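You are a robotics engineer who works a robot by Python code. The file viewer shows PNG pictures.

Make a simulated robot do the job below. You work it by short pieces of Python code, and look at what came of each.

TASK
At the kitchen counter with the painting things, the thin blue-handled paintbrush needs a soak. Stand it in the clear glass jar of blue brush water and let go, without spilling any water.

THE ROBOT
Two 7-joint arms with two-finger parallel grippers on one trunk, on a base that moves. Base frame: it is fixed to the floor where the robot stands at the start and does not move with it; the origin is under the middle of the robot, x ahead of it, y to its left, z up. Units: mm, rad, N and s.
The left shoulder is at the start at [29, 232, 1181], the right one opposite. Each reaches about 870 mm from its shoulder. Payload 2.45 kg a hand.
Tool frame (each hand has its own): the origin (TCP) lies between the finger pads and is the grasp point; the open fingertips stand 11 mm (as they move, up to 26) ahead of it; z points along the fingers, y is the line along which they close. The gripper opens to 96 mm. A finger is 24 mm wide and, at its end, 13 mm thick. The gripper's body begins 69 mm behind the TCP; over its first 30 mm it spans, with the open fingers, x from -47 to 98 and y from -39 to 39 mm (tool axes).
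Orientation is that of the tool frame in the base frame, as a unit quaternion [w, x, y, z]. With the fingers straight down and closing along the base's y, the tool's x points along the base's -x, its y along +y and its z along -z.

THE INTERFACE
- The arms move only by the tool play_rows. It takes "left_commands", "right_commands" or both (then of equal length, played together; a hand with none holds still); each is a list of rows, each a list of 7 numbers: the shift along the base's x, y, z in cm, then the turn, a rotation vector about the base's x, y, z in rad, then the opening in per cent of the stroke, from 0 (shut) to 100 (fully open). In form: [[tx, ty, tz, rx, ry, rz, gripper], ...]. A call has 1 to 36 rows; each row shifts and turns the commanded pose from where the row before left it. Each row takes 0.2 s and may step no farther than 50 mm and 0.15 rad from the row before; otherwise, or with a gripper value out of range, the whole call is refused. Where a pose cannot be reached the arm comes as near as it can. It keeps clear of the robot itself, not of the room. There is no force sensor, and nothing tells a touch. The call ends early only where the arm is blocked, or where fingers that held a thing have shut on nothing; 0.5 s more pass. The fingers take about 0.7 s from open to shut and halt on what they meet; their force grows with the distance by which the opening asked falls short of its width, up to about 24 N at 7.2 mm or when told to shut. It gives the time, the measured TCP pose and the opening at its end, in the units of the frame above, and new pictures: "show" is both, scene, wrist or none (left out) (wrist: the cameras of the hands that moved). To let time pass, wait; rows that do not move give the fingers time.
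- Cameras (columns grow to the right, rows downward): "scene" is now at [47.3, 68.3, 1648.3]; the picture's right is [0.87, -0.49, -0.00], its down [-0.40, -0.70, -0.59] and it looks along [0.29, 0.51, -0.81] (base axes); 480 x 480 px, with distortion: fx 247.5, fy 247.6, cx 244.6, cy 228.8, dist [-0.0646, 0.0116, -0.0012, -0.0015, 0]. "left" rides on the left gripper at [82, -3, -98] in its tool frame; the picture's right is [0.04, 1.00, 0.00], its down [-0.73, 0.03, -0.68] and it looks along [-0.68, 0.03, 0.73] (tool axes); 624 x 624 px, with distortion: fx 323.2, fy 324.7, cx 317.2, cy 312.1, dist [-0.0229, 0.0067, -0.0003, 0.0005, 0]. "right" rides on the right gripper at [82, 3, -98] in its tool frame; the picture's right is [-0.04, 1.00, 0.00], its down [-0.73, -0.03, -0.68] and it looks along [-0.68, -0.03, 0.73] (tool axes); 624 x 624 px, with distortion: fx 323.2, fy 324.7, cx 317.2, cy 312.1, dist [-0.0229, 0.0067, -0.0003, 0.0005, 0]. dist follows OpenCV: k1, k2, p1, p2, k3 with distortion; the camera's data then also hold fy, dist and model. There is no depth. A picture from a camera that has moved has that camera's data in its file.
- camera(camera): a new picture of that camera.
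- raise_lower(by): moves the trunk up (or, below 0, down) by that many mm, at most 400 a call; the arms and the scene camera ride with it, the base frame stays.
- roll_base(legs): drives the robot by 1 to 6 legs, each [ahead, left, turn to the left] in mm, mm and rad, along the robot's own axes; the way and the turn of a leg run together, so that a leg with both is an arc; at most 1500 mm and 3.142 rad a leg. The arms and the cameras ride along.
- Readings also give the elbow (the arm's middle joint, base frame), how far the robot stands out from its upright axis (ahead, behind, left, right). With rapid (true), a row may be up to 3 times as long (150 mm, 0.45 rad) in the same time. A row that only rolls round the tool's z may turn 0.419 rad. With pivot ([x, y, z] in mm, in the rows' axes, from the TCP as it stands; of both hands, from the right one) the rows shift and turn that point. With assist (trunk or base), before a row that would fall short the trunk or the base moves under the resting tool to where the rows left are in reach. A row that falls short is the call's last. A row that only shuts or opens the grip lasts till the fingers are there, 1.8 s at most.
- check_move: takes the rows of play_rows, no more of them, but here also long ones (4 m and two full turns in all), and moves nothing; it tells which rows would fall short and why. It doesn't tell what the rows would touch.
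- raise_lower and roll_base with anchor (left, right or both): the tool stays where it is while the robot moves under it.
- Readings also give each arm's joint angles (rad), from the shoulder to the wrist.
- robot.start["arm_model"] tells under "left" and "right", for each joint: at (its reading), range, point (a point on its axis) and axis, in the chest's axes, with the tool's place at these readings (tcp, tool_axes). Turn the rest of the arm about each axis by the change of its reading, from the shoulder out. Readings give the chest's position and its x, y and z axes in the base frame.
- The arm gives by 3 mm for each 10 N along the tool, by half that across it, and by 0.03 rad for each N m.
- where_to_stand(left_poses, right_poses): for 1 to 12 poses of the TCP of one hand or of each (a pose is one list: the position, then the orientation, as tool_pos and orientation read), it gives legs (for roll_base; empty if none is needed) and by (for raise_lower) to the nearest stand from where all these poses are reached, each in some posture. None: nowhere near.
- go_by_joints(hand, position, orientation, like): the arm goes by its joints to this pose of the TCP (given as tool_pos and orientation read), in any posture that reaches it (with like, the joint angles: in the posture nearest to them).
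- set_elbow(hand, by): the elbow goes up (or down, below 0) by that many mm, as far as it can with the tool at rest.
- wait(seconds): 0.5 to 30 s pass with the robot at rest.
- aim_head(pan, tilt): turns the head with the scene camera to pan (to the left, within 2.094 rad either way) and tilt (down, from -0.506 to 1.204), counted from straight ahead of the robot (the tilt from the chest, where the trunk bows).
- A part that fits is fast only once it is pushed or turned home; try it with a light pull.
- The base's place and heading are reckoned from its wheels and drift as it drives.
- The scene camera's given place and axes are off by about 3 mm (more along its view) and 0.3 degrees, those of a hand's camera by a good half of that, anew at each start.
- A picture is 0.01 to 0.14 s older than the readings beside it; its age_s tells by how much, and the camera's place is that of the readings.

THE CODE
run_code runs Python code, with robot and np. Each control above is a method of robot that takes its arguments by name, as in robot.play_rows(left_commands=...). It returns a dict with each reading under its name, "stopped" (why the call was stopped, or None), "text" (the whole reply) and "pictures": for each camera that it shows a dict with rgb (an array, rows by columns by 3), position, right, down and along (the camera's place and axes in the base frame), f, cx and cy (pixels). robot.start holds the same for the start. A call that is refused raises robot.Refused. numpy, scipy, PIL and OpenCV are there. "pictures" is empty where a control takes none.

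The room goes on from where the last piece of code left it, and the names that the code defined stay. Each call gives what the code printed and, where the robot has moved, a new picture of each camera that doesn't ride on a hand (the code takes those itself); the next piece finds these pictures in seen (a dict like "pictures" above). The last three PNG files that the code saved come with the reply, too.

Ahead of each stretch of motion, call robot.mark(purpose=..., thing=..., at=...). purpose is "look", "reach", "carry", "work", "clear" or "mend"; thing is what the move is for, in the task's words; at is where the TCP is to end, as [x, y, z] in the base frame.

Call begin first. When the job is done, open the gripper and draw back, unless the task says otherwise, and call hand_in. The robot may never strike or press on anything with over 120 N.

Request:
begin()

```text
The code runs in /workdir/runs/start0.
time: 0.0
left_tool_pos: [313.7, 484.6, 1316.6]
left_orientation: [-0.002, 0.0, 1.0, 0.001]
left_opening: 96.1
left_joint angles: [0.211, 2.196, 0.271, 1.569, 2.241, -1.955, 0.168]
left_elbow: [23.9, 506.9, 1389.7]
right_tool_pos: [382.8, 7.4, 1323.7]
right_orientation: [0.0, -0.001, 1.0, 0.001]
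right_opening: 96.2
right_joint angles: [2.302, 0.209, -1.426, 1.375, -0.925, 1.932, -1.799]
right_elbow: [291.2, -271.3, 1403.0]
trunk travel left (down, up): [-349.0, 218.0]
robot x, y, heading: [-2.0, 0.8, -0.001]
stands out: [430.0, 294.0, 583.0, 340.0]
chest position: [11.1, 3.2, 1179.8]
chest axes: [[0.999, -0.0001, -0.0443], [0.0, 1.0, -0.0027], [0.0443, 0.0027, 0.999]]
head pan, tilt: [1.054, 0.937]
at 0 s; pictures: scene
```

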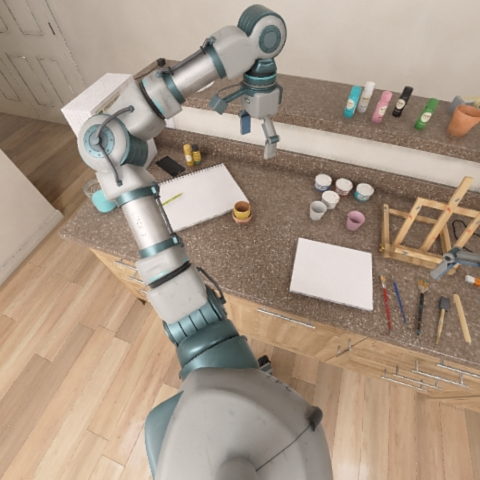

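```python
from PIL import Image
import json
def save(p,name,scale=1,crop=None):
    im=Image.fromarray(p['rgb'].astype('uint8'))
    if crop: im=im.crop(crop)
    if scale!=1: im=im.resize((int(im.width*scale),int(im.height*scale)),Image.LANCZOS)
    im.save(name)
s=robot.start
print(s.keys())
print(s['pictures']['scene'].keys())
print(json.dumps(s['arm_model'],default=str))
sc=robot.camera(camera='scene')['pictures']['scene']
L=robot.camera(camera='left')['pictures']['left']
R=robot.camera(camera='right')['pictures']['right']
print({k:v for k,v in sc.items() if k!='rgb'})
print({k:v for k,v in L.items() if k!='rgb'})
save(sc,'sc.png',2.5);save(L,'L.png',1.5);save(R,'R.png',1.5)
```

```text
dict_keys(['stopped', 'text', 'time', 'left_tool_pos', 'left_orientation', 'left_opening', 'left_joint angles', 'left_elbow', 'right_tool_pos', 'right_orientation', 'right_opening', 'right_joint angles', 'right_elbow', 'trunk travel left (down, up)', 'robot x, y, heading', 'stands out', 'chest position', 'chest axes', 'head pan, tilt', 'pictures', 'arm_model'])
dict_keys(['position', 'right', 'down', 'along', 'f', 'cx', 'cy', 'fy', 'dist', 'model', 'age_s', 'rgb'])
{"left": {"at": [0.21066, 2.19632, 0.27035, 1.5694, 2.2403, -1.95512, 0.16755], "range": [[-1.15192, 2.96706], [-0.40143, 2.56563], [-2.56563, 2.56563], [0.03491, 2.51327], [-2.86234, 2.86234], [-2.00713, 2.00713], [-3.00197, 3.00197]], "point": [[16.6, 158.2, 1.6], [16.6, 229.2, 1.8], [3.8, 312.5, 60.9], [1.2, 502.1, 211.6], [88.2, 510.8, 271.2], [281.2, 477.2, 360.8], [283.7, 477.4, 305.9]], "axis": [[0.0001, -1.0, -0.0027], [0.9773, -0.0005, 0.2118], [0.1241, -0.8091, -0.5745], [0.4264, 0.5663, -0.7054], [-0.8958, 0.1563, -0.416], [-0.1664, -0.986, -0.0122], [-0.0461, -0.0046, 0.9989]], "slides": [false, false, false, false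, false, false, false], "tcp": [290.7, 478.1, 154.4], "tool_axes": [[-0.9989, -0.0001, -0.0461], [-0.0003, 1.0, 0.0046], [0.0461, 0.0046, -0.9989]]}, "right": {"at": [2.30139, 0.20857, -1.42506, 1.37584, -0.92433, 1.93243, -1.79978], "range": [[-1.15192, 2.96706], [-0.40143, 2.56563], [-2.56563, 2.56563], [0.03491, 2.51327], [-2.86234, 2.86234], [-2.00713, 2.00713], [-3.00197, 3.00197]], "point": [[16.6, -164.6, 0.7], [16.6, -235.6, 0.5], [91.5, -257.1, 67.9], [267.7, -277.8, 232.6], [308.8, -197.6, 288.2], [350.8, -1.9, 367.8], [353.3, -1.5, 312.9]], "axis": [[0.0001, -1.0, -0.0027], [0.6694, 0.0021, -0.7429], [0.7268, -0.2088, 0.6544], [-0.6847, -0.1441, 0.7145], [0.1946, 0.9085, 0.3697], [-0.9731, 0.2262, -0.0437], [0.0465, 0.0071, -0.9989]], "slides": [false, false, false, false, false, false, false], "tcp": [360.4, -0.5, 161.4], "tool_axes": [[-0.9989, -0.0007, -0.0465], [-0.0011, 1.0, 0.0071], [0.0465, 0.0071, -0.9989]]}}
{'position': array([  47.3,   68.3, 1648.3]), 'right': array([ 0.8694, -0.4941, -0.0011]), 'down': array([-0.3997, -0.7019, -0.5896]), 'along': array([ 0.2906,  0.513 , -0.8077]), 'f': 247.5, 'cx': 244.6, 'cy': 228.8, 'fy': 247.6, 'dist': array([-0.0646,  0.0116, -0.0012, -0.0015,  0.    ]), 'model': 'radial', 'age_s': 0.05}
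{'position': array([ 232.2,  482.7, 1414.9]), 'right': array([-0.0406,  0.9992, -0.0019]), 'down': array([0.7338, 0.0311, 0.6787]), 'along': array([ 0.6781,  0.0261, -0.7345]), 'f': 323.2, 'cx': 317.2, 'cy': 312.1, 'fy': 324.7, 'dist': array([-0.0229,  0.0067, -0.0003,  0.0005,  0.    ]), 'model': 'radial', 'age_s': 0.047}
at 0 s; pictures: sc.png, L.png, R.png
```

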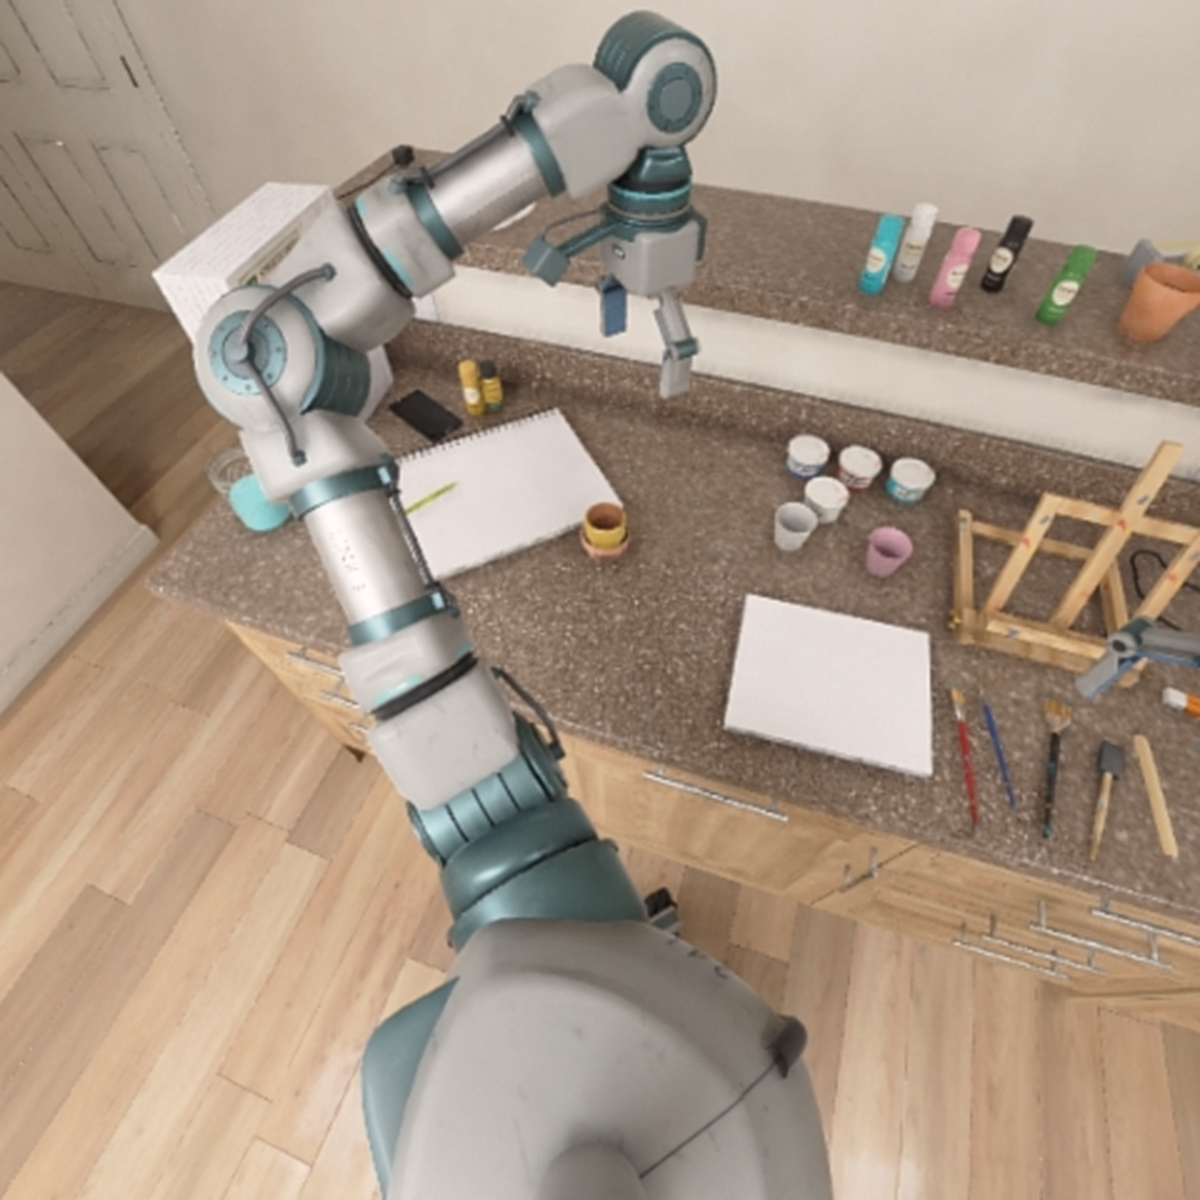

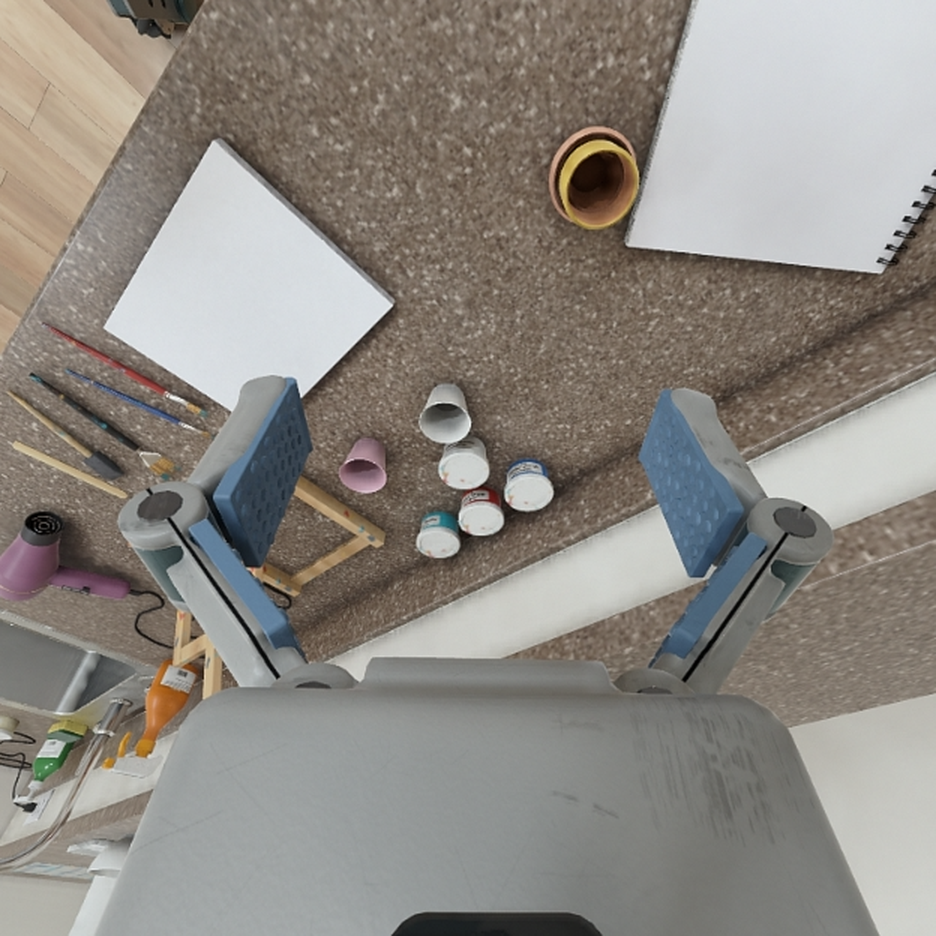

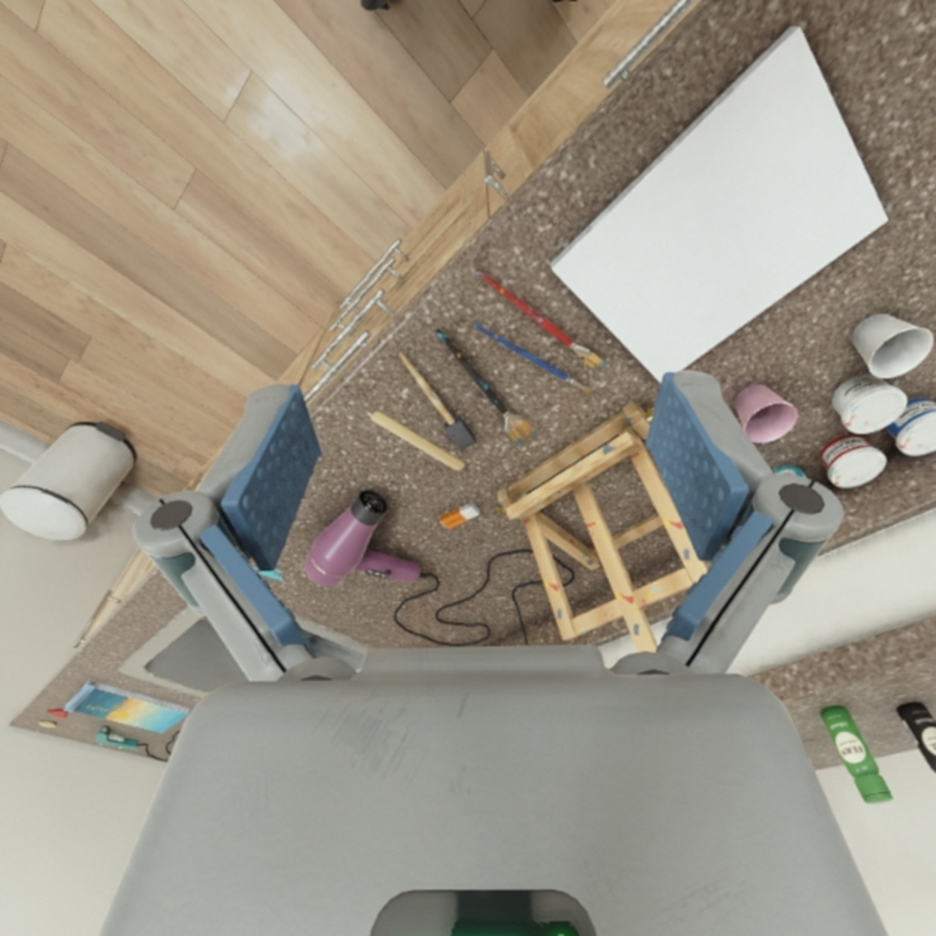

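```python
import cv2
from scipy.spatial.transform import Rotation as Rot
def K(p): return np.array([[p['f'],0,p['cx']],[0,p.get('fy',p['f']),p['cy']],[0,0,1.]])
def axes(p): return np.array([p['right'],p['down'],p['along']],float)
def ray(p,u,v):
    x=cv2.undistortPointsIter(np.array([[[u,v]]],float),K(p),np.array(p['dist'],float),None,None,(3,50,1e-9))[0,0]
    d=np.array([x[0],x[1],1])@axes(p); return np.array(p['position'],float),d/np.linalg.norm(d)
def onz(p,u,v,z):
    o,d=ray(p,u,v); return o+d*(z-o[2])/d[2]
def proj(p,P):
    P=np.atleast_2d(np.array(P,float)); c=(P-p['position'])@axes(p).T
    return cv2.projectPoints(c,np.zeros(3),np.zeros(3),K(p),np.array(p['dist'],float))[0][:,0]
def tri(obs):
    A=np.zeros((3,3));b=np.zeros(3);rs=[ray(*o) for o in obs]
    for o,d in rs:
        M=np.eye(3)-np.outer(d,d);A+=M;b+=M@o
    P=np.linalg.solve(A,b)
    return P.round(1),[round(float(np.linalg.norm(np.cross(P-o,d))),1) for o,d in rs]
def un(x,s): return (x+.5)/s-.5
def o(p,x,y,s): return (p,un(x,s),un(y,s))
np.set_printoptions(suppress=True,precision=3,linewidth=160)
print('canvas',tri([o(sc,930,769,2.5),o(L,104,328,1.5),o(R,553,266,1.5)]))
print('canvas',tri([o(sc,726,723,2.5),o(L,214,141,1.5),o(R,801,30,1.5)]))
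print('canvas',tri([o(sc,748,596,2.5),o(L,394,303,1.5),o(R,887,219,1.5)]))
print('blue end',tri([o(sc,1014,806,2.5),o(L,66,371,1.5),o(R,475,326,1.5)]))
print('blue ferr',tri([o(sc,986,705,2.5),o(L,183,424,1.5),o(R,568,377,1.5)]))
print('stick',tri([o(sc,1172,854,2.5),o(L,13,444,1.5),o(R,372,415,1.5)]))
save(sc,'a.png',8,(50,130,170,250));save(R,'b.png',6,(280,160,440,320));save(L,'c.png',6,(10,190,170,350))
```

```text
canvas (array([489.9,  83.7, 927. ]), [3.5, 2.0, 5.4])
canvas (array([314.5, 259.3, 925.4]), [2.1, 1.0, 1.4])
canvas (array([455.9, 402.2, 918.6]), [2.7, 1.2, 2.0])
blue end (array([555.5,   0.2, 913.8]), [1.1, 1.4, 2.5])
blue ferr (array([631.9, 110.3, 908.9]), [2.3, 3.6, 4.6])
stick (array([ 677. , -139. ,  910.4]), [1.6, 2.1, 3.7])
at 0 s; pictures: a.png, b.png, c.png
```

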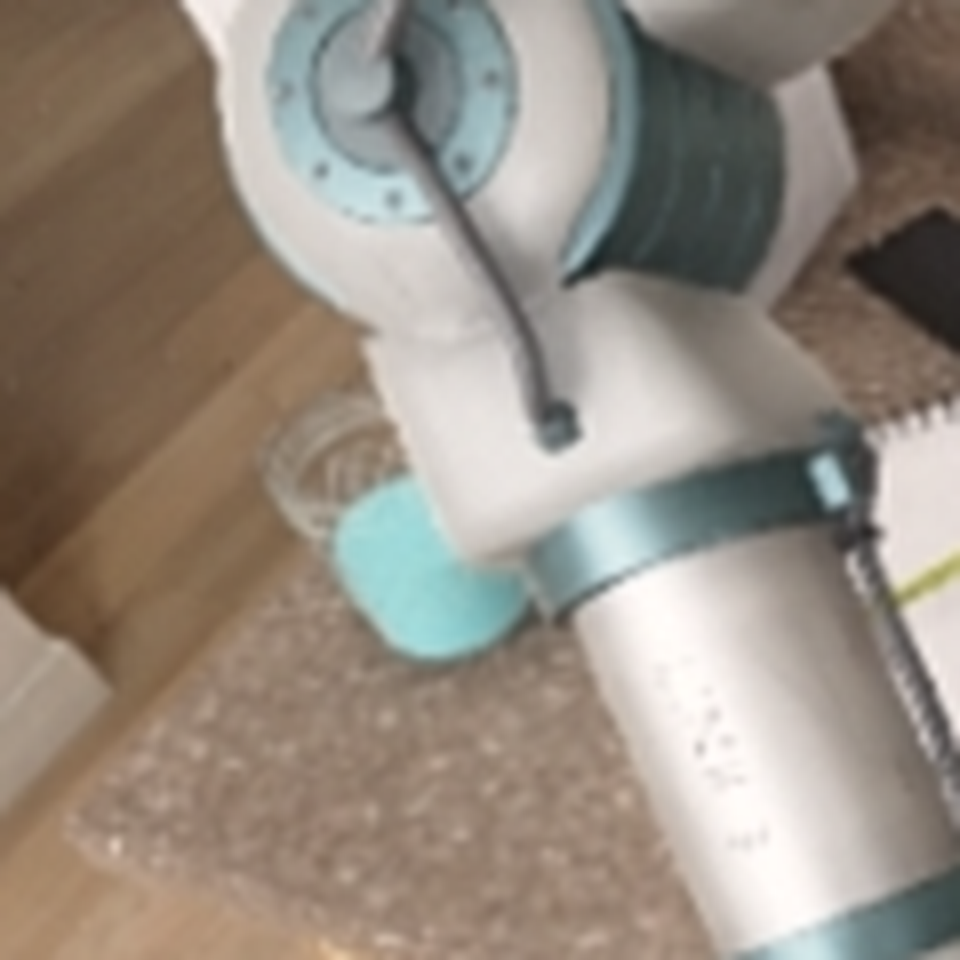

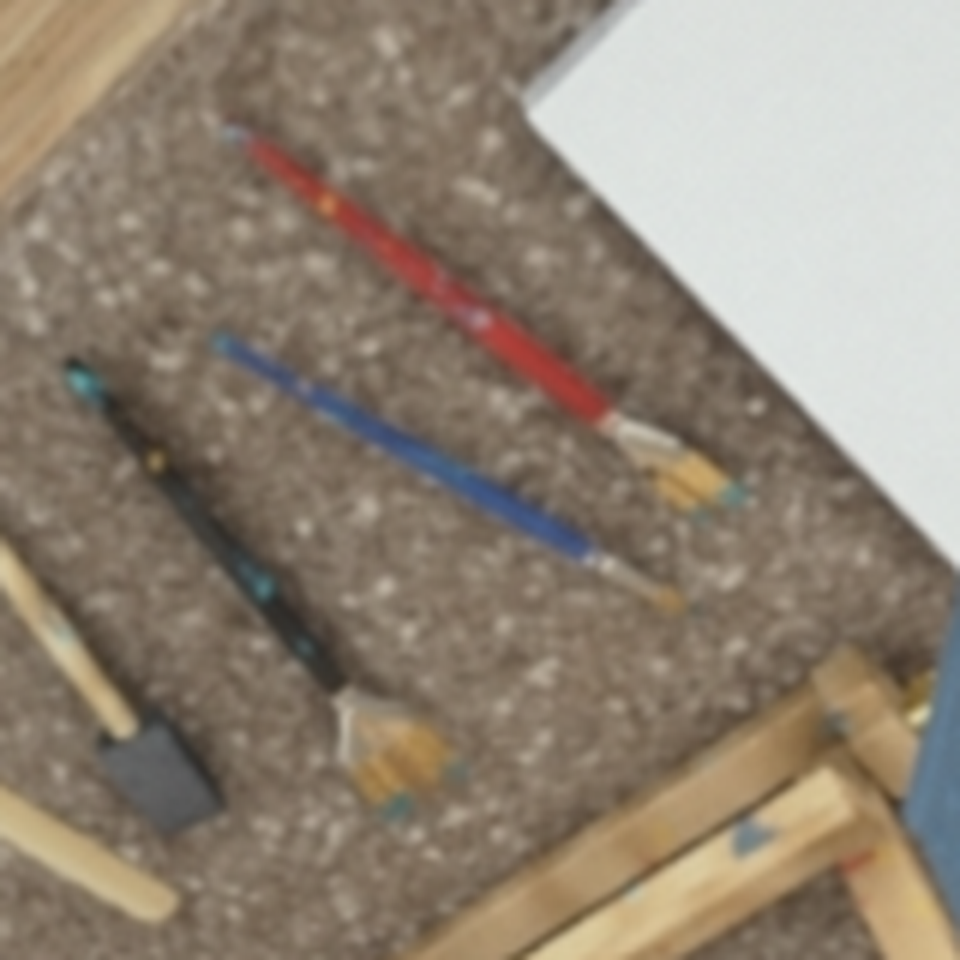

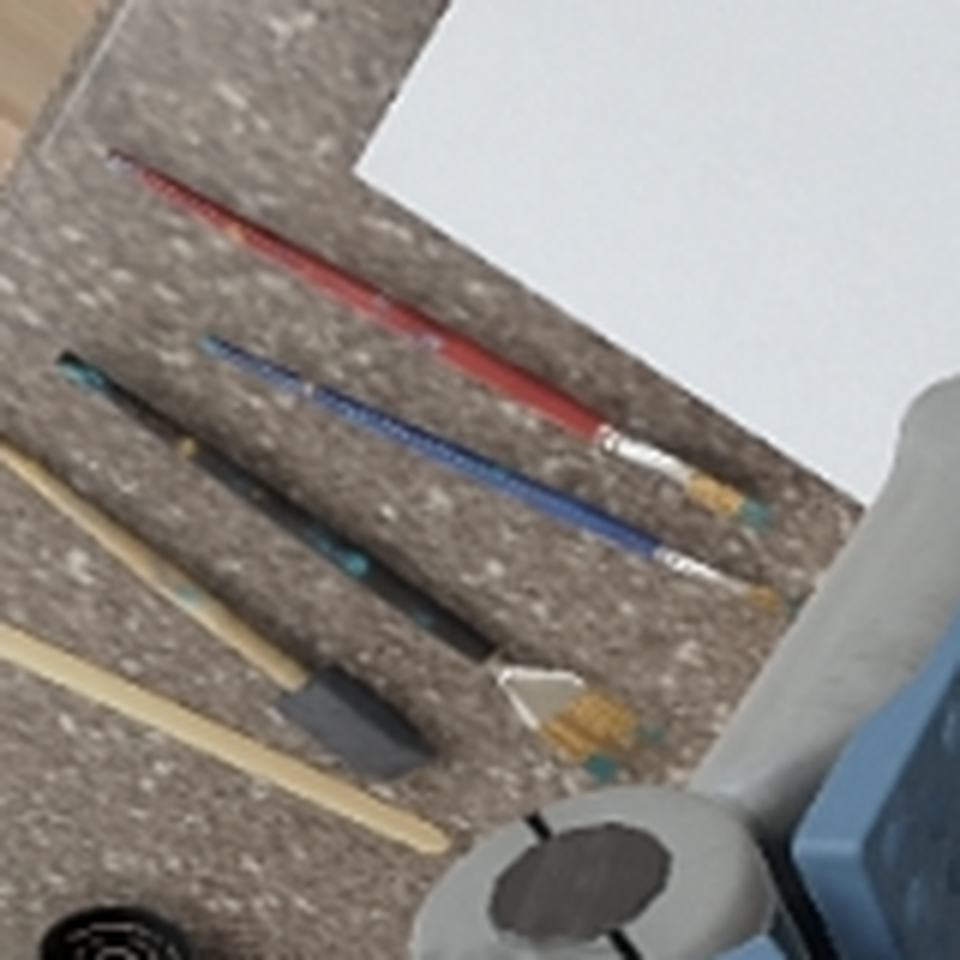

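```python
def oc(p,x,y,s,c): return (p,un(x,s)+c[0],un(y,s)+c[1])
rb=lambda x,y:oc(R,x,y,6,(280,160)); lb=lambda x,y:oc(L,x,y,6,(10,190))
for n,a,b in [('blue end',(215,340),(201,341)),('blue ferr',(592,555),(657,550)),('bristle',(670,599),(764,598)),('red dot',(326,205),(235,233)),('red ferr',(607,418),(604,435)),('blk dot',(156,461),(187,446)),('blk teal',(263,585),(355,564)),('red end',(223,131),(108,156))]:
    print(n,tri([rb(*a),lb(*b)]), onz(*rb(*a),913))
print('tip',onz(*lb(800,610),912))
Z=908
for n,(x,y) in dict(corner=(146,588),e1=(330,660),e2=(600,745),e3=(900,840),e4=(1190,918),left=(215,500),jarbase=(272,512),back1=(400,360),back2=(950,490)).items():
    print(n,onz(*o(sc,x,y,2.5),Z))
sb=lambda x,y:oc(sc,x,y,8,(50,130))
for z in [908,950,980,1000,1020,1040,1060]:
    print(z,onz(*sb(345,465),z),onz(*sb(410,535),z),onz(*sb(450,595),z))
```

```text
blue end (array([554.3,  -1.8, 911.7]), [2.1, 2.1]) [551.386  -2.03  913.   ]
blue ferr (array([627.1, 110. , 914.1]), [1.7, 1.7]) [625.872 109.841 913.   ]
bristle (array([647.3, 136.7, 911. ]), [2.7, 2.7]) [642.721 135.468 913.   ]
red dot (array([516. ,  29.6, 914.2]), [2.3, 2.3]) [514.045  29.312 913.   ]
red ferr (array([581.7, 110.4, 914.5]), [2.3, 2.3]) [579.923 110.195 913.   ]
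blk dot (array([588.5, -20.5, 917.7]), [2.3, 2.3]) [588.597 -21.005 913.   ]
blk teal (array([633.6,   9.7, 916.5]), [2.8, 2.8]) [632.605   9.255 913.   ]
red end (array([495.7,   2.8, 911.1]), [1.6, 1.6]) [493.297   2.584 913.   ]
tip [654.542 147.211 912.   ]
corner [-309.456  859.65   908.   ]
e1 [-92.44  600.362 908.   ]
e2 [170.211 316.622 908.   ]
e3 [413.418  43.498 908.   ]
e4 [ 636.229 -191.09   908.   ]
left [-186.904  995.262  908.   ]
jarbase [-106.914  918.208  908.   ]
back1 [ 204.442 1210.138  908.   ]
back2 [891.758 406.658 908.   ]
908 [-148.759 1054.492  908.   ] [-126.673  981.634  908.   ] [-116.135  927.072  908.   ]
950 [-137.635  998.541  950.   ] [-116.803  929.817  950.   ] [-106.863  878.35   950.   ]
980 [-129.69   958.577  980.   ] [-109.753  892.805  980.   ] [-100.24   843.549  980.   ]
1000 [-124.394  931.934 1000.   ] [-105.053  868.13  1000.   ] [ -95.824  820.349 1000.   ]
1020 [-119.097  905.291 1020.   ] [-100.353  843.456 1020.   ] [ -91.409  797.148 1020.   ]
1040 [-113.8    878.648 1040.   ] [ -95.652  818.781 1040.   ] [ -86.994  773.947 1040.   ]
1060 [-108.503  852.005 1060.   ] [ -90.952  794.106 1060.   ] [ -82.578  750.747 1060.   ]
at 0 s; pictures: none, as the robot has not moved
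```

```python
def q2R(q): return Rot.from_quat([q[1],q[2],q[3],q[0]])
def R2q(r):
    q=r.as_quat(); return [float(q[3]),float(q[0]),float(q[1]),float(q[2])]
def frame(z,x):
    z=np.array(z,float);z/=np.linalg.norm(z);x=np.array(x,float);x-=z*(x@z);x/=np.linalg.norm(x)
    return Rot.from_matrix(np.array([x,np.cross(z,x),z]).T)
def row(p0,r0,p1,r1,g): return [float(v) for v in list((np.array(p1)-p0)/10)+list((r1*r0.inv()).as_rotvec())+[g]]
def rows_from(poses): return [row(np.array(a[0],float),a[1],b[0],b[1],b[2]) for a,b in zip(poses[:-1],poses[1:])]
def hd(a,el=0):
    a=np.radians(a);el=np.radians(el);return np.array([np.cos(a)*np.cos(el),np.sin(a)*np.cos(el),np.sin(el)])
E=np.array([553,-2,912.]);F=np.array([626.5,110,912.]);b=(F-E)/np.linalg.norm(F-E)
G=E+b*42
p0=np.array(s['left_tool_pos']);r0=q2R(s['left_orientation'])
rA=frame([0,0,-1],-b)
for h in [100,120,140]:
  for el in [0,-15]:
    rJ=frame(hd(h,el),[0,0,1])
    J=np.array([-112,915,1060])-hd(h)*22
    poses=[(p0,r0,100),(G+[0,0,130],rA,30),(G+[0,0,23],rA,30),(G+[0,0,150],rA,30),(J+[0,0,130],rJ,30),(J,rJ,30)]
    r=robot.check_move(left_commands=rows_from(poses))
    print(h,el,r['text'])
print(r.keys())
```

```text
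100 0 left hand would fall short: row 1, 2, 3, 4, 5 (row 1: joint 1, 2 at its end (1 is at the shoulder); short by 148.0 mm and 0.244 rad; another posture of the arm reaches the last pose; with assist the robot looks for a place from which the rows are in reach)
100 -15 left hand would fall short: row 1, 2, 3, 4, 5 (row 1: joint 1, 2 at its end (1 is at the shoulder); short by 148.0 mm and 0.244 rad; another posture of the arm reaches the last pose; with assist the robot looks for a place from which the rows are in reach)
120 0 left hand would fall short: row 1, 2, 3, 4 (row 1: joint 1, 2 at its end (1 is at the shoulder); short by 148.0 mm and 0.244 rad; another posture of the arm reaches the last pose; with assist the robot looks for a place from which the rows are in reach)
120 -15 left hand would fall short: row 1, 2, 3, 4 (row 1: joint 1, 2 at its end (1 is at the shoulder); short by 148.0 mm and 0.244 rad; another posture of the arm reaches the last pose; with assist the robot looks for a place from which the rows are in reach)
140 0 left hand would fall short: row 1, 2, 3, 4 (row 1: joint 1, 2 at its end (1 is at the shoulder); short by 148.0 mm and 0.244 rad; another posture of the arm reaches the last pose; with assist the robot looks for a place from which the rows are in reach)
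140 -15 left hand would fall short: row 1, 2, 3, 4 (row 1: joint 1, 2 at its end (1 is at the shoulder); short by 148.0 mm and 0.244 rad; another posture of the arm reaches the last pose; with assist the robot looks for a place from which the rows are in reach)
dict_keys(['stopped', 'text', 'left hand would fall short', 'pictures'])
at 0 s; pictures: scene
```

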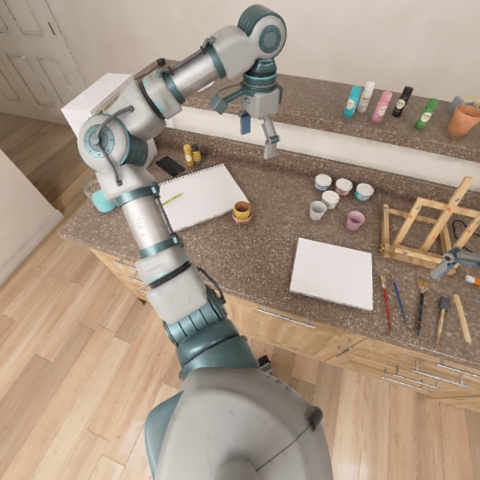

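```python
from scipy.optimize import least_squares
AM=s['arm_model']
def fk(hand,q,st):
    m=AM[hand];Rm=np.eye(3);t=np.zeros(3);pts=[]
    for i in range(7):
        p=np.array(m['point'][i]);a=np.array(m['axis'][i]);a=a/np.linalg.norm(a)
        pts.append(Rm@p+t)
        Ri=cv2.Rodrigues(a*(q[i]-m['at'][i]))[0]
        t=t+Rm@(p-Ri@p);Rm=Rm@Ri
    C=np.array(st['chest axes']).T;c=np.array(st['chest position'])
    return C@(Rm@np.array(m['tcp'])+t)+c, C@Rm@np.array(m['tool_axes']).T, np.array(pts)@C.T+c
print(fk('left',s['left_joint angles'],s))
def ik(hand,P,r,q0,st,w=0.5,qref=None):
    rg=np.array(AM[hand]['range']);Rt=r.as_matrix()
    qref=np.array(q0 if qref is None else qref)
    def f(q):
        p,Rm,_=fk(hand,q,st);return np.r_[p-P,300*Rot.from_matrix(Rm@Rt.T).as_rotvec(),w*(q-qref)]
    x=least_squares(f,np.clip(q0,rg[:,0]+.011,rg[:,1]-.011),bounds=(rg[:,0]+.01,rg[:,1]-.01),max_nfev=60)
    return x.x,np.linalg.norm(x.fun[:6])
def sols(hand,P,r,st,n=24):
    rg=np.array(AM[hand]['range']);out=[];rng=np.random.default_rng(0)
    for i in range(n):
        q,e=ik(hand,P,r,rng.uniform(rg[:,0],rg[:,1]),st,1,rg.mean(1))
        if e<1 and not any(np.abs(q-x).max()<.3 for x in out): out.append(q)
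    for q in out: print(q,'margin',np.minimum(q-rg[:,0],rg[:,1]-q).min().round(2),'elbow',fk(hand,q,st)[2][3].round())
    return out
rB=frame([0,0,-1],b)
print('A');sols('left',G+[0,0,23],rA,s)
print('B');sols('left',G+[0,0,23],rB,s)
for h in [100,130]:
    print('jar',h);sols('left',np.array([-112,915,1060])-hd(h)*22,frame(hd(h),[0,0,1]),s)
pr=np.array(s['right_tool_pos']);rr=q2R(s['right_orientation'])
for rr1 in (rA,rB):
    print(robot.check_move(right_commands=rows_from([(pr,rr,100),(G+[0,0,130],rr1,30),(G+[0,0,23],rr1,30)]))['text'])
```

```text
(array([ 308.36 ,  481.538, 1320.126]), array([[-1.   , -0.   ,  0.003],
       [-0.   ,  1.   ,  0.001],
       [-0.003,  0.001, -1.   ]]), array([[  27.754,  161.403, 1180.236],
       [  27.763,  232.403, 1180.244],
       [  17.578,  315.883, 1239.597],
       [  21.608,  505.926, 1389.706],
       [ 111.102,  514.789, 1445.463],
       [ 307.785,  481.418, 1526.742],
       [ 307.911,  481.41 , 1471.786]]))
A
[ 1.387  0.189 -1.293  1.166  1.273 -1.693  1.918] margin 0.31 elbow [ 364.  268. 1112.]
[ 1.61   0.206 -1.693  1.166 -1.524  1.458 -1.195] margin 0.55 elbow [ 370.  273. 1176.]
[ 1.1    0.004 -0.709  1.165  0.675 -1.997  1.704] margin 0.01 elbow [ 338.  214. 1032.]
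[ 1.225  0.115 -0.984  1.166  0.98  -1.865  1.834] margin 0.14 elbow [ 352.  247. 1066.]
B
[ 1.786  0.156 -2.013  1.166 -1.237  1.268  1.909] margin 0.55 elbow [ 368.  259. 1227.]
[ 1.173  0.076 -0.876  1.166  0.867 -1.92  -1.351] margin 0.09 elbow [ 347.  235. 1052.]
jar 100
[ 0.498  0.673  1.993  1.692 -2.852  0.742 -0.915] margin 0.01 elbow [127. 468. 949.]
[-1.142  0.484  1.358  1.692 -0.326 -0.814 -1.594] margin 0.01 elbow [-238.  418. 1065.]
[ 0.364  2.158 -1.962  1.692 -0.043 -1.139  0.027] margin 0.41 elbow [ -36.  534. 1335.]
[-0.897  0.448  1.462  1.692  2.852  0.741  1.223] margin 0.01 elbow [-209.  408. 1002.]
[ 2.058  1.076  1.759  1.692  0.215 -1.069  0.875] margin 0.81 elbow [ 154.  549. 1234.]
jar 130
[ 1.195  0.764  1.886  1.515 -2.363  0.071 -2.055] margin 0.5 elbow [ 232.  491. 1079.]
[-0.296  0.637  1.435  1.515 -0.836 -1.119 -2.119] margin 0.86 elbow [-54. 461. 935.]
[ 0.146  2.061 -1.586  1.515 -2.397  1.213  2.712] margin 0.29 elbow [  13.  550. 1314.]
[ 1.171  2.155 -1.882  1.515  0.285 -1.492 -0.922] margin 0.41 elbow [-126.  535. 1243.]
[ 0.067  2.061 -1.559  1.515  0.772 -1.185 -0.398] margin 0.5 elbow [  25.  550. 1315.]
[0.804 0.682 1.798 1.515 1.889 0.273 0.31 ] margin 0.77 elbow [194. 472. 996.]
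[ 1.222  0.771  1.891  1.515  0.937 -0.088  0.906] margin 0.68 elbow [ 233.  492. 1085.]
[ 0.044  0.615  1.551  1.515 -1.017 -0.88  -2.331] margin 0.67 elbow [ 29. 455. 918.]
[-0.631  0.687  1.335  1.515 -0.628 -1.313 -1.889] margin 0.52 elbow [-120.  473.  983.]
[ 2.957  2.515 -1.669  1.515  2.243  1.044  0.951] margin 0.01 elbow [-28. 458. 926.]
[ 1.416  0.818  1.915  1.515  1.239 -0.228  0.447] margin 0.65 elbow [ 235.  502. 1128.]
right hand would fall short: row 1, 2 (row 1: joint 7 at its end (1 is at the shoulder); short by 29.0 mm and 0.087 rad; another posture of the arm reaches the last pose; with assist the robot looks for a place from which the rows are in reach)
every row is in reach
at 0 s; pictures: scene
```

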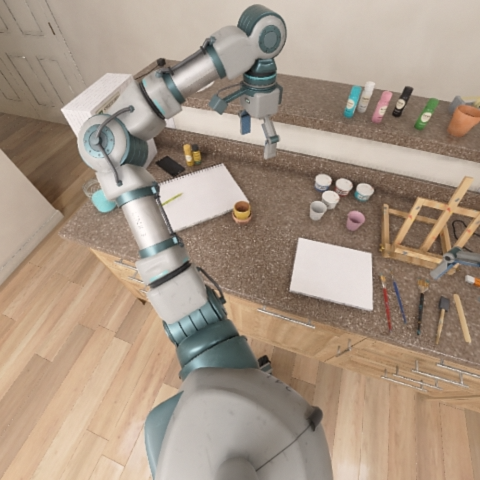

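```python
print('easel FL',tri([o(sc,955,625,2.5),o(R,637,408,1.5)]))
print('easel FR',tri([o(sc,1137,683,2.5),o(R,500,497,1.5)]))
print('easel TL',tri([o(sc,1045,494,2.5),o(R,708,577,1.5)]))
print('easel top',[onz(*o(sc,1170,445,2.5),z) for z in (1150,1200,1250)])
print('cup',tri([o(sc,795,518,2.5),o(R,899,353,1.5),o(L,445,423,1.5)]))
print('pot',tri([o(sc,605,518,2.5),o(L,601,186,1.5)]))
q0=np.array(s['left_joint angles'])
PG=G+[0,0,130]
for qs in ([1.4,.19,-1.3,1.17,1.27,-1.7,1.9],[1.7,.2,-1.6,1.17,1.6,-1.5,1.9],[2.0,.2,-2.0,1.17,1.9,-1.3,1.9]):
    q1,e=ik('left',PG,rA,np.array(qs),s);print(q1,e)
    for t in np.linspace(0,1,11):
        p,Rm,pts=fk('left',q0+(q1-q0)*t,s)
        d=(PG-p0)/np.linalg.norm(PG-p0)
        print('  ',p.round(),'z',Rm[:,2].round(2),'elbow',pts[3].round(),'dev',np.linalg.norm(np.cross(p-p0,d)).round())
```

```text
easel FL (array([693.5, 214.3, 896.7]), [7.4, 7.4])
easel FR (array([754.3,  24.4, 989.2]), [2.6, 2.6])
easel TL (array([ 763.2,  250.2, 1109.6]), [0.4, 0.4])
easel top [array([ 930.33 ,  210.178, 1150.   ]), array([ 841.726,  195.942, 1200.   ]), array([ 753.122,  181.706, 1250.   ])]
cup (array([581.3, 459.3, 957.5]), [0.7, 2.2, 1.6])
pot (array([326.6, 585.8, 975.8]), [1.8, 1.8])
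[ 1.546  0.17  -1.222  1.148  1.366 -1.848  1.927] 0.00021068337974041227
   [ 308.  482. 1320.] z [ 0.  0. -1.] elbow [  22.  506. 1390.] dev 7.0
   [ 307.  538. 1267.] z [ 0.05 -0.15 -0.99] elbow [  14.  544. 1327.] dev 70.0
   [ 321.  567. 1199.] z [ 0.07 -0.28 -0.96] elbow [  24.  568. 1260.] dev 144.0
   [ 351.  565. 1128.] z [ 0.06 -0.4  -0.91] elbow [  53.  576. 1197.] dev 204.0
   [ 395.  532. 1065.] z [ 0.02 -0.48 -0.88] elbow [  97.  568. 1143.] dev 242.0
   [ 445.  474. 1019.] z [-0.05 -0.52 -0.85] elbow [ 152.  545. 1105.] dev 253.0
   [494. 395. 992.] z [-0.12 -0.51 -0.85] elbow [ 211.  508. 1084.] dev 237.0
   [534. 305. 985.] z [-0.17 -0.45 -0.88] elbow [ 269.  458. 1083.] dev 197.0
   [562. 210. 994.] z [-0.18 -0.33 -0.93] elbow [ 318.  399. 1099.] dev 140.0
   [ 575.  118. 1015.] z [-0.13 -0.17 -0.98] elbow [ 353.  333. 1129.] dev 72.0
   [ 576.   33. 1042.] z [ 0. -0. -1.] elbow [ 371.  262. 1168.] dev 0.0
[ 1.744  0.203 -1.585  1.148  1.684 -1.635  1.937] 0.0001632946006727264
   [ 308.  482. 1320.] z [ 0.  0. -1.] elbow [  22.  506. 1390.] dev 7.0
   [ 307.  536. 1264.] z [ 0.06 -0.18 -0.98] elbow [  11.  544. 1327.] dev 72.0
   [ 324.  560. 1194.] z [ 0.09 -0.34 -0.94] elbow [  21.  568. 1260.] dev 144.0
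   [ 359.  551. 1123.] z [ 0.08 -0.47 -0.88] elbow [  51.  576. 1198.] dev 201.0
   [ 406.  509. 1064.] z [ 0.03 -0.57 -0.82] elbow [  98.  568. 1148.] dev 232.0
   [ 457.  442. 1022.] z [-0.04 -0.61 -0.79] elbow [ 156.  546. 1116.] dev 234.0
   [ 504.  357. 1002.] z [-0.12 -0.6  -0.79] elbow [ 218.  509. 1104.] dev 209.0
   [538. 266. 998.] z [-0.19 -0.52 -0.83] elbow [ 277.  461. 1112.] dev 165.0
   [ 560.  177. 1006.] z [-0.2  -0.38 -0.9 ] elbow [ 324.  403. 1139.] dev 110.0
   [ 571.   98. 1021.] z [-0.14 -0.2  -0.97] elbow [ 355.  339. 1178.] dev 54.0
   [ 576.   33. 1042.] z [ 0. -0. -1.] elbow [ 367.  272. 1225.] dev 0.0
[ 1.952  0.161 -1.965  1.148  2.019 -1.419  1.875] 0.0002959556616382667
   [ 308.  482. 1320.] z [ 0.  0. -1.] elbow [  22.  506. 1390.] dev 7.0
   [ 308.  534. 1259.] z [ 0.07 -0.22 -0.97] elbow [   9.  545. 1324.] dev 75.0
   [ 329.  551. 1185.] z [ 0.1  -0.41 -0.9 ] elbow [  20.  569. 1255.] dev 147.0
   [ 369.  531. 1114.] z [ 0.09 -0.57 -0.82] elbow [  54.  576. 1193.] dev 198.0
   [ 421.  476. 1058.] z [ 0.04 -0.67 -0.74] elbow [ 106.  566. 1146.] dev 219.0
   [ 472.  396. 1024.] z [-0.06 -0.71 -0.7 ] elbow [ 169.  541. 1121.] dev 208.0
   [ 513.  303. 1009.] z [-0.15 -0.69 -0.71] elbow [ 234.  502. 1119.] dev 173.0
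   [ 539.  210. 1008.] z [-0.23 -0.59 -0.77] elbow [ 291.  451. 1140.] dev 124.0
   [ 552.  130. 1013.] z [-0.24 -0.44 -0.87] elbow [ 333.  391. 1179.] dev 76.0
   [ 562.   70. 1023.] z [-0.16 -0.23 -0.96] elbow [ 355.  327. 1230.] dev 36.0
   [ 576.   33. 1042.] z [ 0. -0. -1.] elbow [ 355.  260. 1283.] dev 0.0
at 0 s; pictures: none, as the robot has not moved
```

```python
def simpath(q0,q1,st,n=11):
    pa=fk('left',q0,st)[0];pb=fk('left',q1,st)[0];d=(pb-pa)/np.linalg.norm(pb-pa)
    for t in np.linspace(0,1,n):
        p,Rm,pts=fk('left',q0+(q1-q0)*t,st)
        print('  ',p.round(),'z',Rm[:,2].round(2),'x',Rm[:,0].round(2),'elbow',pts[3].round(),'cam',(p+Rm@[82,0,-98]).round(),'dev',np.linalg.norm(np.cross(p-pa,d)).round())
for W in ([545,150,1150],[555,110,1130]):
  for qs in ([1.7,.2,-1.3,1.17,1.6,-1.7,1.9],[2.0,.2,-1.7,1.17,1.9,-1.5,1.9]):
    q1,e=ik('left',np.array(W),rA,np.array(qs),s);print(W,q1,e);simpath(q0,q1,s,9)
```

```text
[545, 150, 1150] [ 1.784  0.479 -1.311  1.354  1.653 -1.932  1.9  ] 0.0004685175456371829
   [ 308.  482. 1320.] z [ 0.  0. -1.] x [-1. -0. -0.] elbow [  22.  506. 1390.] cam [ 226.  481. 1418.] dev 0.0
   [ 299.  538. 1265.] z [ 0.06 -0.17 -0.98] x [-0.95 -0.3  -0.  ] elbow [   6.  546. 1321.] cam [ 215.  530. 1361.] dev 75.0
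   [ 314.  557. 1197.] z [ 0.07 -0.33 -0.94] x [-0.86 -0.5   0.11] elbow [  20.  570. 1250.] cam [ 236.  548. 1298.] dev 144.0
   [ 354.  538. 1136.] z [ 0.05 -0.45 -0.89] x [-0.77 -0.59  0.25] elbow [  60.  575. 1189.] cam [ 286.  533. 1244.] dev 191.0
   [ 408.  485. 1095.] z [-0.01 -0.51 -0.86] x [-0.7  -0.61  0.37] elbow [ 120.  563. 1148.] cam [ 352.  485. 1210.] dev 205.0
   [ 463.  409. 1080.] z [-0.09 -0.49 -0.87] x [-0.64 -0.64  0.43] elbow [ 189.  533. 1134.] cam [ 419.  405. 1200.] dev 184.0
   [ 507.  321. 1089.] z [-0.13 -0.4  -0.91] x [-0.61 -0.69  0.39] elbow [ 256.  488. 1148.] cam [ 470.  303. 1210.] dev 136.0
   [ 534.  231. 1115.] z [-0.11 -0.22 -0.97] x [-0.59 -0.77  0.25] elbow [ 309.  431. 1187.] cam [ 496.  190. 1230.] dev 71.0
   [ 545.  150. 1150.] z [ 0. -0. -1.] x [-0.55 -0.84 -0.  ] elbow [ 340.  365. 1242.] cam [ 500.   81. 1248.] dev 0.0
[545, 150, 1150] [ 2.053  0.489 -1.755  1.354  1.943 -1.682  1.841] 0.00043459553028790947
   [ 308.  482. 1320.] z [ 0.  0. -1.] x [-1. -0. -0.] elbow [  22.  506. 1390.] cam [ 226.  481. 1418.] dev 0.0
   [ 300.  537. 1260.] z [ 0.07 -0.21 -0.97] x [-0.95 -0.31 -0.  ] elbow [   2.  547. 1319.] cam [ 214.  532. 1355.] dev 79.0
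   [ 320.  549. 1188.] z [ 0.1  -0.4  -0.91] x [-0.87 -0.49  0.12] elbow [  16.  570. 1247.] cam [ 240.  548. 1287.] dev 148.0
   [ 367.  518. 1128.] z [ 0.07 -0.54 -0.84] x [-0.79 -0.54  0.28] elbow [  60.  575. 1188.] cam [ 295.  526. 1233.] dev 189.0
   [ 425.  452. 1092.] z [-0.01 -0.6  -0.8 ] x [-0.73 -0.54  0.42] elbow [ 125.  562. 1155.] cam [ 365.  467. 1205.] dev 191.0
   [ 476.  367. 1085.] z [-0.09 -0.58 -0.81] x [-0.68 -0.55  0.48] elbow [ 196.  532. 1154.] cam [ 430.  378. 1203.] dev 160.0
   [ 512.  278. 1097.] z [-0.15 -0.46 -0.87] x [-0.65 -0.62  0.44] elbow [ 260.  487. 1185.] cam [ 473.  272. 1218.] dev 108.0
   [ 532.  202. 1119.] z [-0.12 -0.26 -0.96] x [-0.62 -0.73  0.28] elbow [ 303.  431. 1241.] cam [ 493.  167. 1236.] dev 51.0
   [ 545.  150. 1150.] z [ 0. -0. -1.] x [-0.55 -0.84 -0.  ] elbow [ 317.  367. 1310.] cam [ 500.   81. 1248.] dev 0.0
[555, 110, 1130] [ 1.761  0.384 -1.334  1.294  1.627 -1.889  1.925] 0.00034157858768618627
   [ 308.  482. 1320.] z [ 0.  0. -1.] x [-1. -0. -0.] elbow [  22.  506. 1390.] cam [ 226.  481. 1418.] dev 0.0
   [ 301.  540. 1261.] z [ 0.06 -0.18 -0.98] x [-0.95 -0.31  0.  ] elbow [   8.  548. 1317.] cam [ 218.  532. 1357.] dev 80.0
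   [ 321.  558. 1188.] z [ 0.08 -0.35 -0.93] x [-0.85 -0.51  0.12] elbow [  24.  571. 1243.] cam [ 243.  551. 1289.] dev 153.0
   [ 365.  535. 1122.] z [ 0.05 -0.47 -0.88] x [-0.76 -0.59  0.27] elbow [  68.  575. 1179.] cam [ 298.  533. 1231.] dev 203.0
   [ 423.  476. 1078.] z [-0.02 -0.53 -0.85] x [-0.68 -0.61  0.4 ] elbow [ 132.  558. 1137.] cam [ 369.  478. 1194.] dev 217.0
   [ 479.  391. 1062.] z [-0.1  -0.51 -0.85] x [-0.63 -0.63  0.46] elbow [ 205.  523. 1123.] cam [ 438.  389. 1183.] dev 194.0
   [ 523.  293. 1071.] z [-0.15 -0.41 -0.9 ] x [-0.6  -0.69  0.41] elbow [ 273.  471. 1139.] cam [ 488.  277. 1193.] dev 142.0
   [ 547.  197. 1096.] z [-0.12 -0.23 -0.96] x [-0.58 -0.77  0.26] elbow [ 325.  407. 1180.] cam [ 511.  156. 1212.] dev 74.0
   [ 555.  110. 1130.] z [ 0. -0. -1.] x [-0.55 -0.84 -0.  ] elbow [ 352.  334. 1236.] cam [ 510.   41. 1228.] dev 0.0
[555, 110, 1130] [ 2.013  0.39  -1.76   1.294  1.934 -1.642  1.872] 0.00029257402654520633
   [ 308.  482. 1320.] z [ 0.  0. -1.] x [-1. -0. -0.] elbow [  22.  506. 1390.] cam [ 226.  481. 1418.] dev 0.0
   [ 303.  538. 1256.] z [ 0.07 -0.23 -0.97] x [-0.95 -0.31  0.  ] elbow [   4.  548. 1316.] cam [ 217.  535. 1351.] dev 83.0
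   [ 327.  549. 1179.] z [ 0.1  -0.42 -0.9 ] x [-0.86 -0.49  0.13] elbow [  21.  572. 1240.] cam [ 247.  550. 1279.] dev 157.0
   [ 378.  513. 1115.] z [ 0.07 -0.56 -0.82] x [-0.78 -0.54  0.31] elbow [  70.  574. 1179.] cam [ 308.  524. 1221.] dev 199.0
   [ 439.  440. 1078.] z [-0.02 -0.63 -0.78] x [-0.71 -0.54  0.45] elbow [ 138.  557. 1145.] cam [ 382.  458. 1191.] dev 200.0
   [ 491.  346. 1069.] z [-0.11 -0.6  -0.79] x [-0.66 -0.55  0.51] elbow [ 213.  521. 1145.] cam [ 448.  360. 1189.] dev 166.0
   [ 526.  249. 1080.] z [-0.17 -0.48 -0.86] x [-0.63 -0.62  0.47] elbow [ 278.  469. 1177.] cam [ 490.  245. 1203.] dev 110.0
   [ 543.  166. 1101.] z [-0.14 -0.27 -0.95] x [-0.61 -0.73  0.3 ] elbow [ 321.  406. 1234.] cam [ 507.  133. 1219.] dev 52.0
   [ 555.  110. 1130.] z [ 0. -0. -1.] x [-0.55 -0.84 -0.  ] elbow [ 333.  335. 1303.] cam [ 510.   41. 1228.] dev 0.0
at 0 s; pictures: none, as the robot has not moved
```

```python
robot.mark(purpose='reach',thing='thin blue-handled paintbrush',at=[float(G[0]),float(G[1]),934.])
st=robot.go_by_joints(hand='left',position=[545,150,1150],orientation=R2q(rA),like=[1.93,0.49,-1.55,1.354,1.81,-1.8,1.88])
print(st['text'])
L1=robot.camera(camera='left')['pictures']['left'];sc1=robot.camera(camera='scene')['pictures']['scene'];st1=st
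save(L1,'a.png',1.5);save(sc1,'b.png',6,(50,100,210,260))
```

```text
time: 5.3
left_tool_pos: [545.6, 150.8, 1150.6]
left_orientation: [0.001, -0.474, 0.88, 0.0]
left_opening: 96.1
left_joint angles: [1.995, 0.506, -1.642, 1.384, 1.873, -1.742, 1.881]
left_elbow: [322.1, 373.2, 1293.1]
right_tool_pos: [382.7, 7.3, 1323.6]
right_orientation: [-0.001, -0.001, 1.0, 0.0]
right_opening: 96.2
right_joint angles: [2.306, 0.202, -1.424, 1.374, -0.922, 1.934, -1.794]
right_elbow: [288.6, -271.9, 1403.4]
trunk travel left (down, up): [-349.0, 218.0]
robot x, y, heading: [-2.0, 0.8, -0.001]
stands out: [607.0, 293.0, 445.0, 340.0]
chest position: [13.3, 0.0, 1179.7]
chest axes: [[0.9989, -0.0001, -0.046], [0.0, 1.0, -0.001], [0.046, 0.001, 0.9989]]
head pan, tilt: [1.054, 0.937]
at 5 s; pictures: scene, a.png, b.png
```

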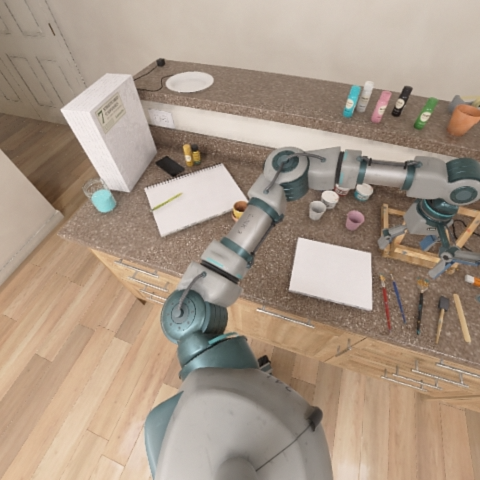

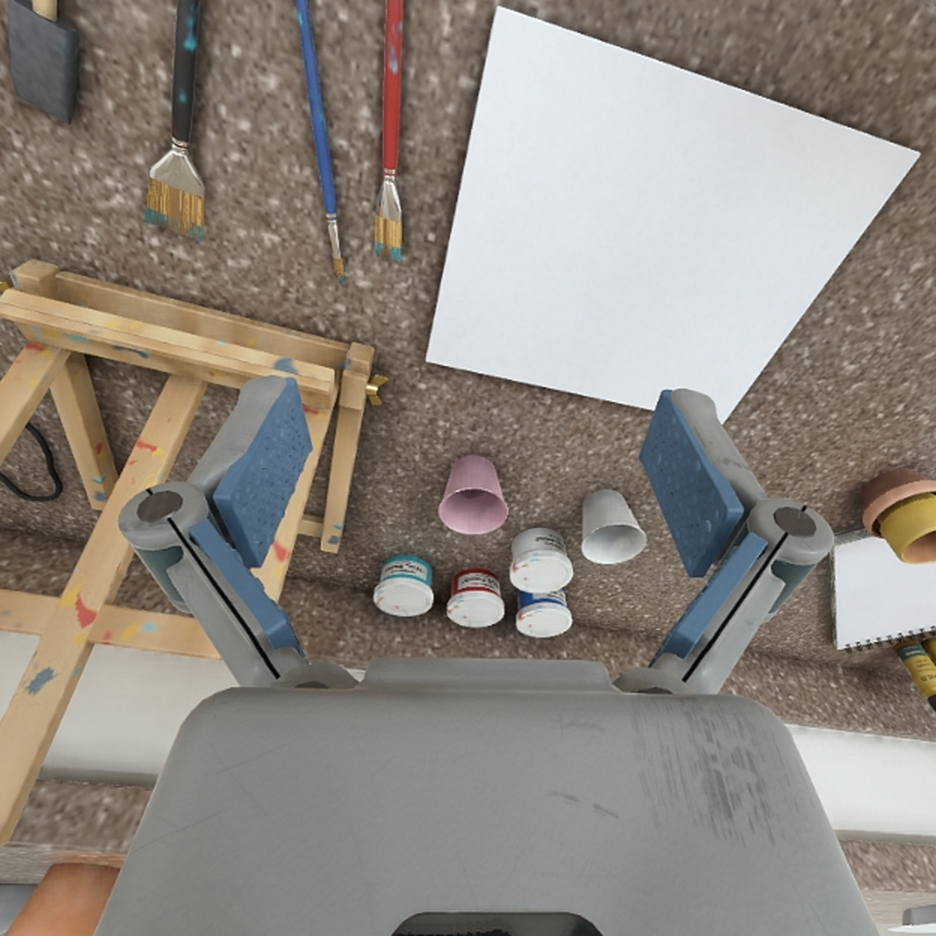

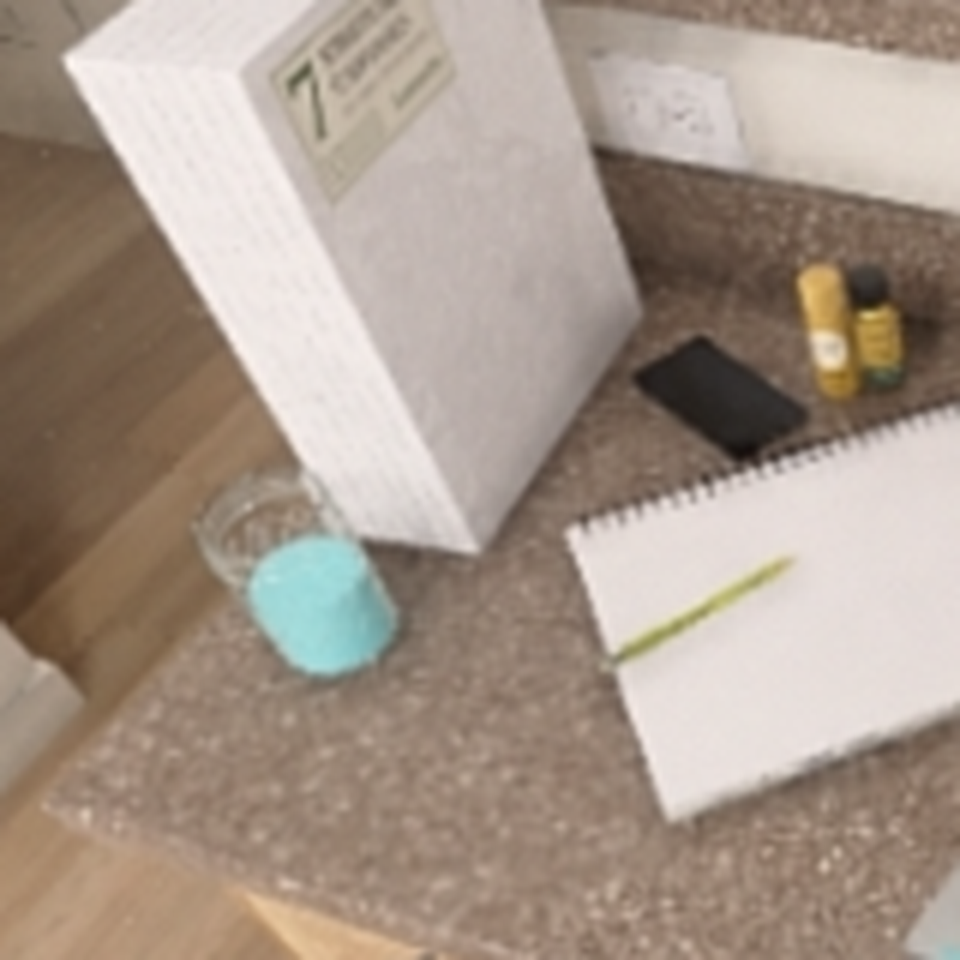

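```python
def avgpic(cam,n=6):
    ps=[robot.camera(camera=cam)['pictures'][cam] for i in range(n)]
    p=dict(ps[-1]);p['rgb']=np.mean([x['rgb'].astype(float) for x in ps],0).round().astype('uint8');return p
sc1=avgpic('scene');L1=avgpic('left',4);R1=avgpic('right',4)
def circ(c,r,n=60):
    t=np.linspace(0,2*np.pi,n);return np.array(c)+r*np.c_[np.cos(t),np.sin(t),0*t]
def overlay(p,name,scale,crop,curves,dots=True):
    im=np.array(Image.fromarray(p['rgb']).crop(crop).resize((int((crop[2]-crop[0])*scale),int((crop[3]-crop[1])*scale)),Image.BICUBIC))
    for c in curves:
        uv=(proj(p,c)-crop[:2]+.5)*scale-.5
        for u in uv: cv2.circle(im,(int(round(u[0])),int(round(u[1]))),1,(255,0,0),-1)
    Image.fromarray(im).save(name)
sb=lambda x,y:oc(sc1,x,y,6,(50,100))
for xy in [(330,678),(398,620),(285,660),(375,660)]: print(onz(*sb(*xy),910))
for z in (1010,1020,1030,1040): print(z,onz(*sb(196,535),z),onz(*sb(325,500),z),onz(*sb(260,517),z))
print('box',onz(*sb(476,553),909),onz(*sb(640,315),909),onz(*sb(345,538),909),onz(*sb(240,72),1214),onz(*sb(66,60),1214))
overlay(sc1,'a.png',16,(70,165,130,225),[circ([-108,915,909],38),circ([-108,915,1025],36)])
save(sc1,'b.png',16,(70,165,130,225))
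save(R1,'c.png',6,(110,320,270,480))
print(tri([o(L1,331,214,1.5),rb(592,555),lb(657,550)]),tri([o(L1,331,214,1.5),lb(657,550)]),onz(*o(L1,341,282,1.5),913))
```

```text
[-128.085  879.684  910.   ]
[-76.478 909.086 910.   ]
[-152.142  911.625  910.   ]
[-98.063 880.355 910.   ]
1010 [-156.846  933.672 1010.   ] [ -78.458  923.449 1010.   ] [-118.077  929.187 1010.   ]
1020 [-153.606  920.062 1020.   ] [ -76.447  910.    1020.   ] [-115.445  915.647 1020.   ]
1030 [-150.367  906.452 1030.   ] [ -74.437  896.55  1030.   ] [-112.813  902.107 1030.   ]
1040 [-147.127  892.842 1040.   ] [ -72.426  883.101 1040.   ] [-110.182  888.568 1040.   ]
box [-13.697 946.824 909.   ] [ 169.98  1151.149  909.   ] [ -93.359 1010.835  909.   ] [ -15.444 1055.2   1214.   ] [-107.176 1132.17  1214.   ]
(array([627.7, 110.2, 914. ]), [0.8, 2.1, 1.4]) (array([628.1, 110.5, 915.4]), [0.2, 0.2]) [652.68  147.183 913.   ]
at 5 s; pictures: a.png, b.png, c.png
```

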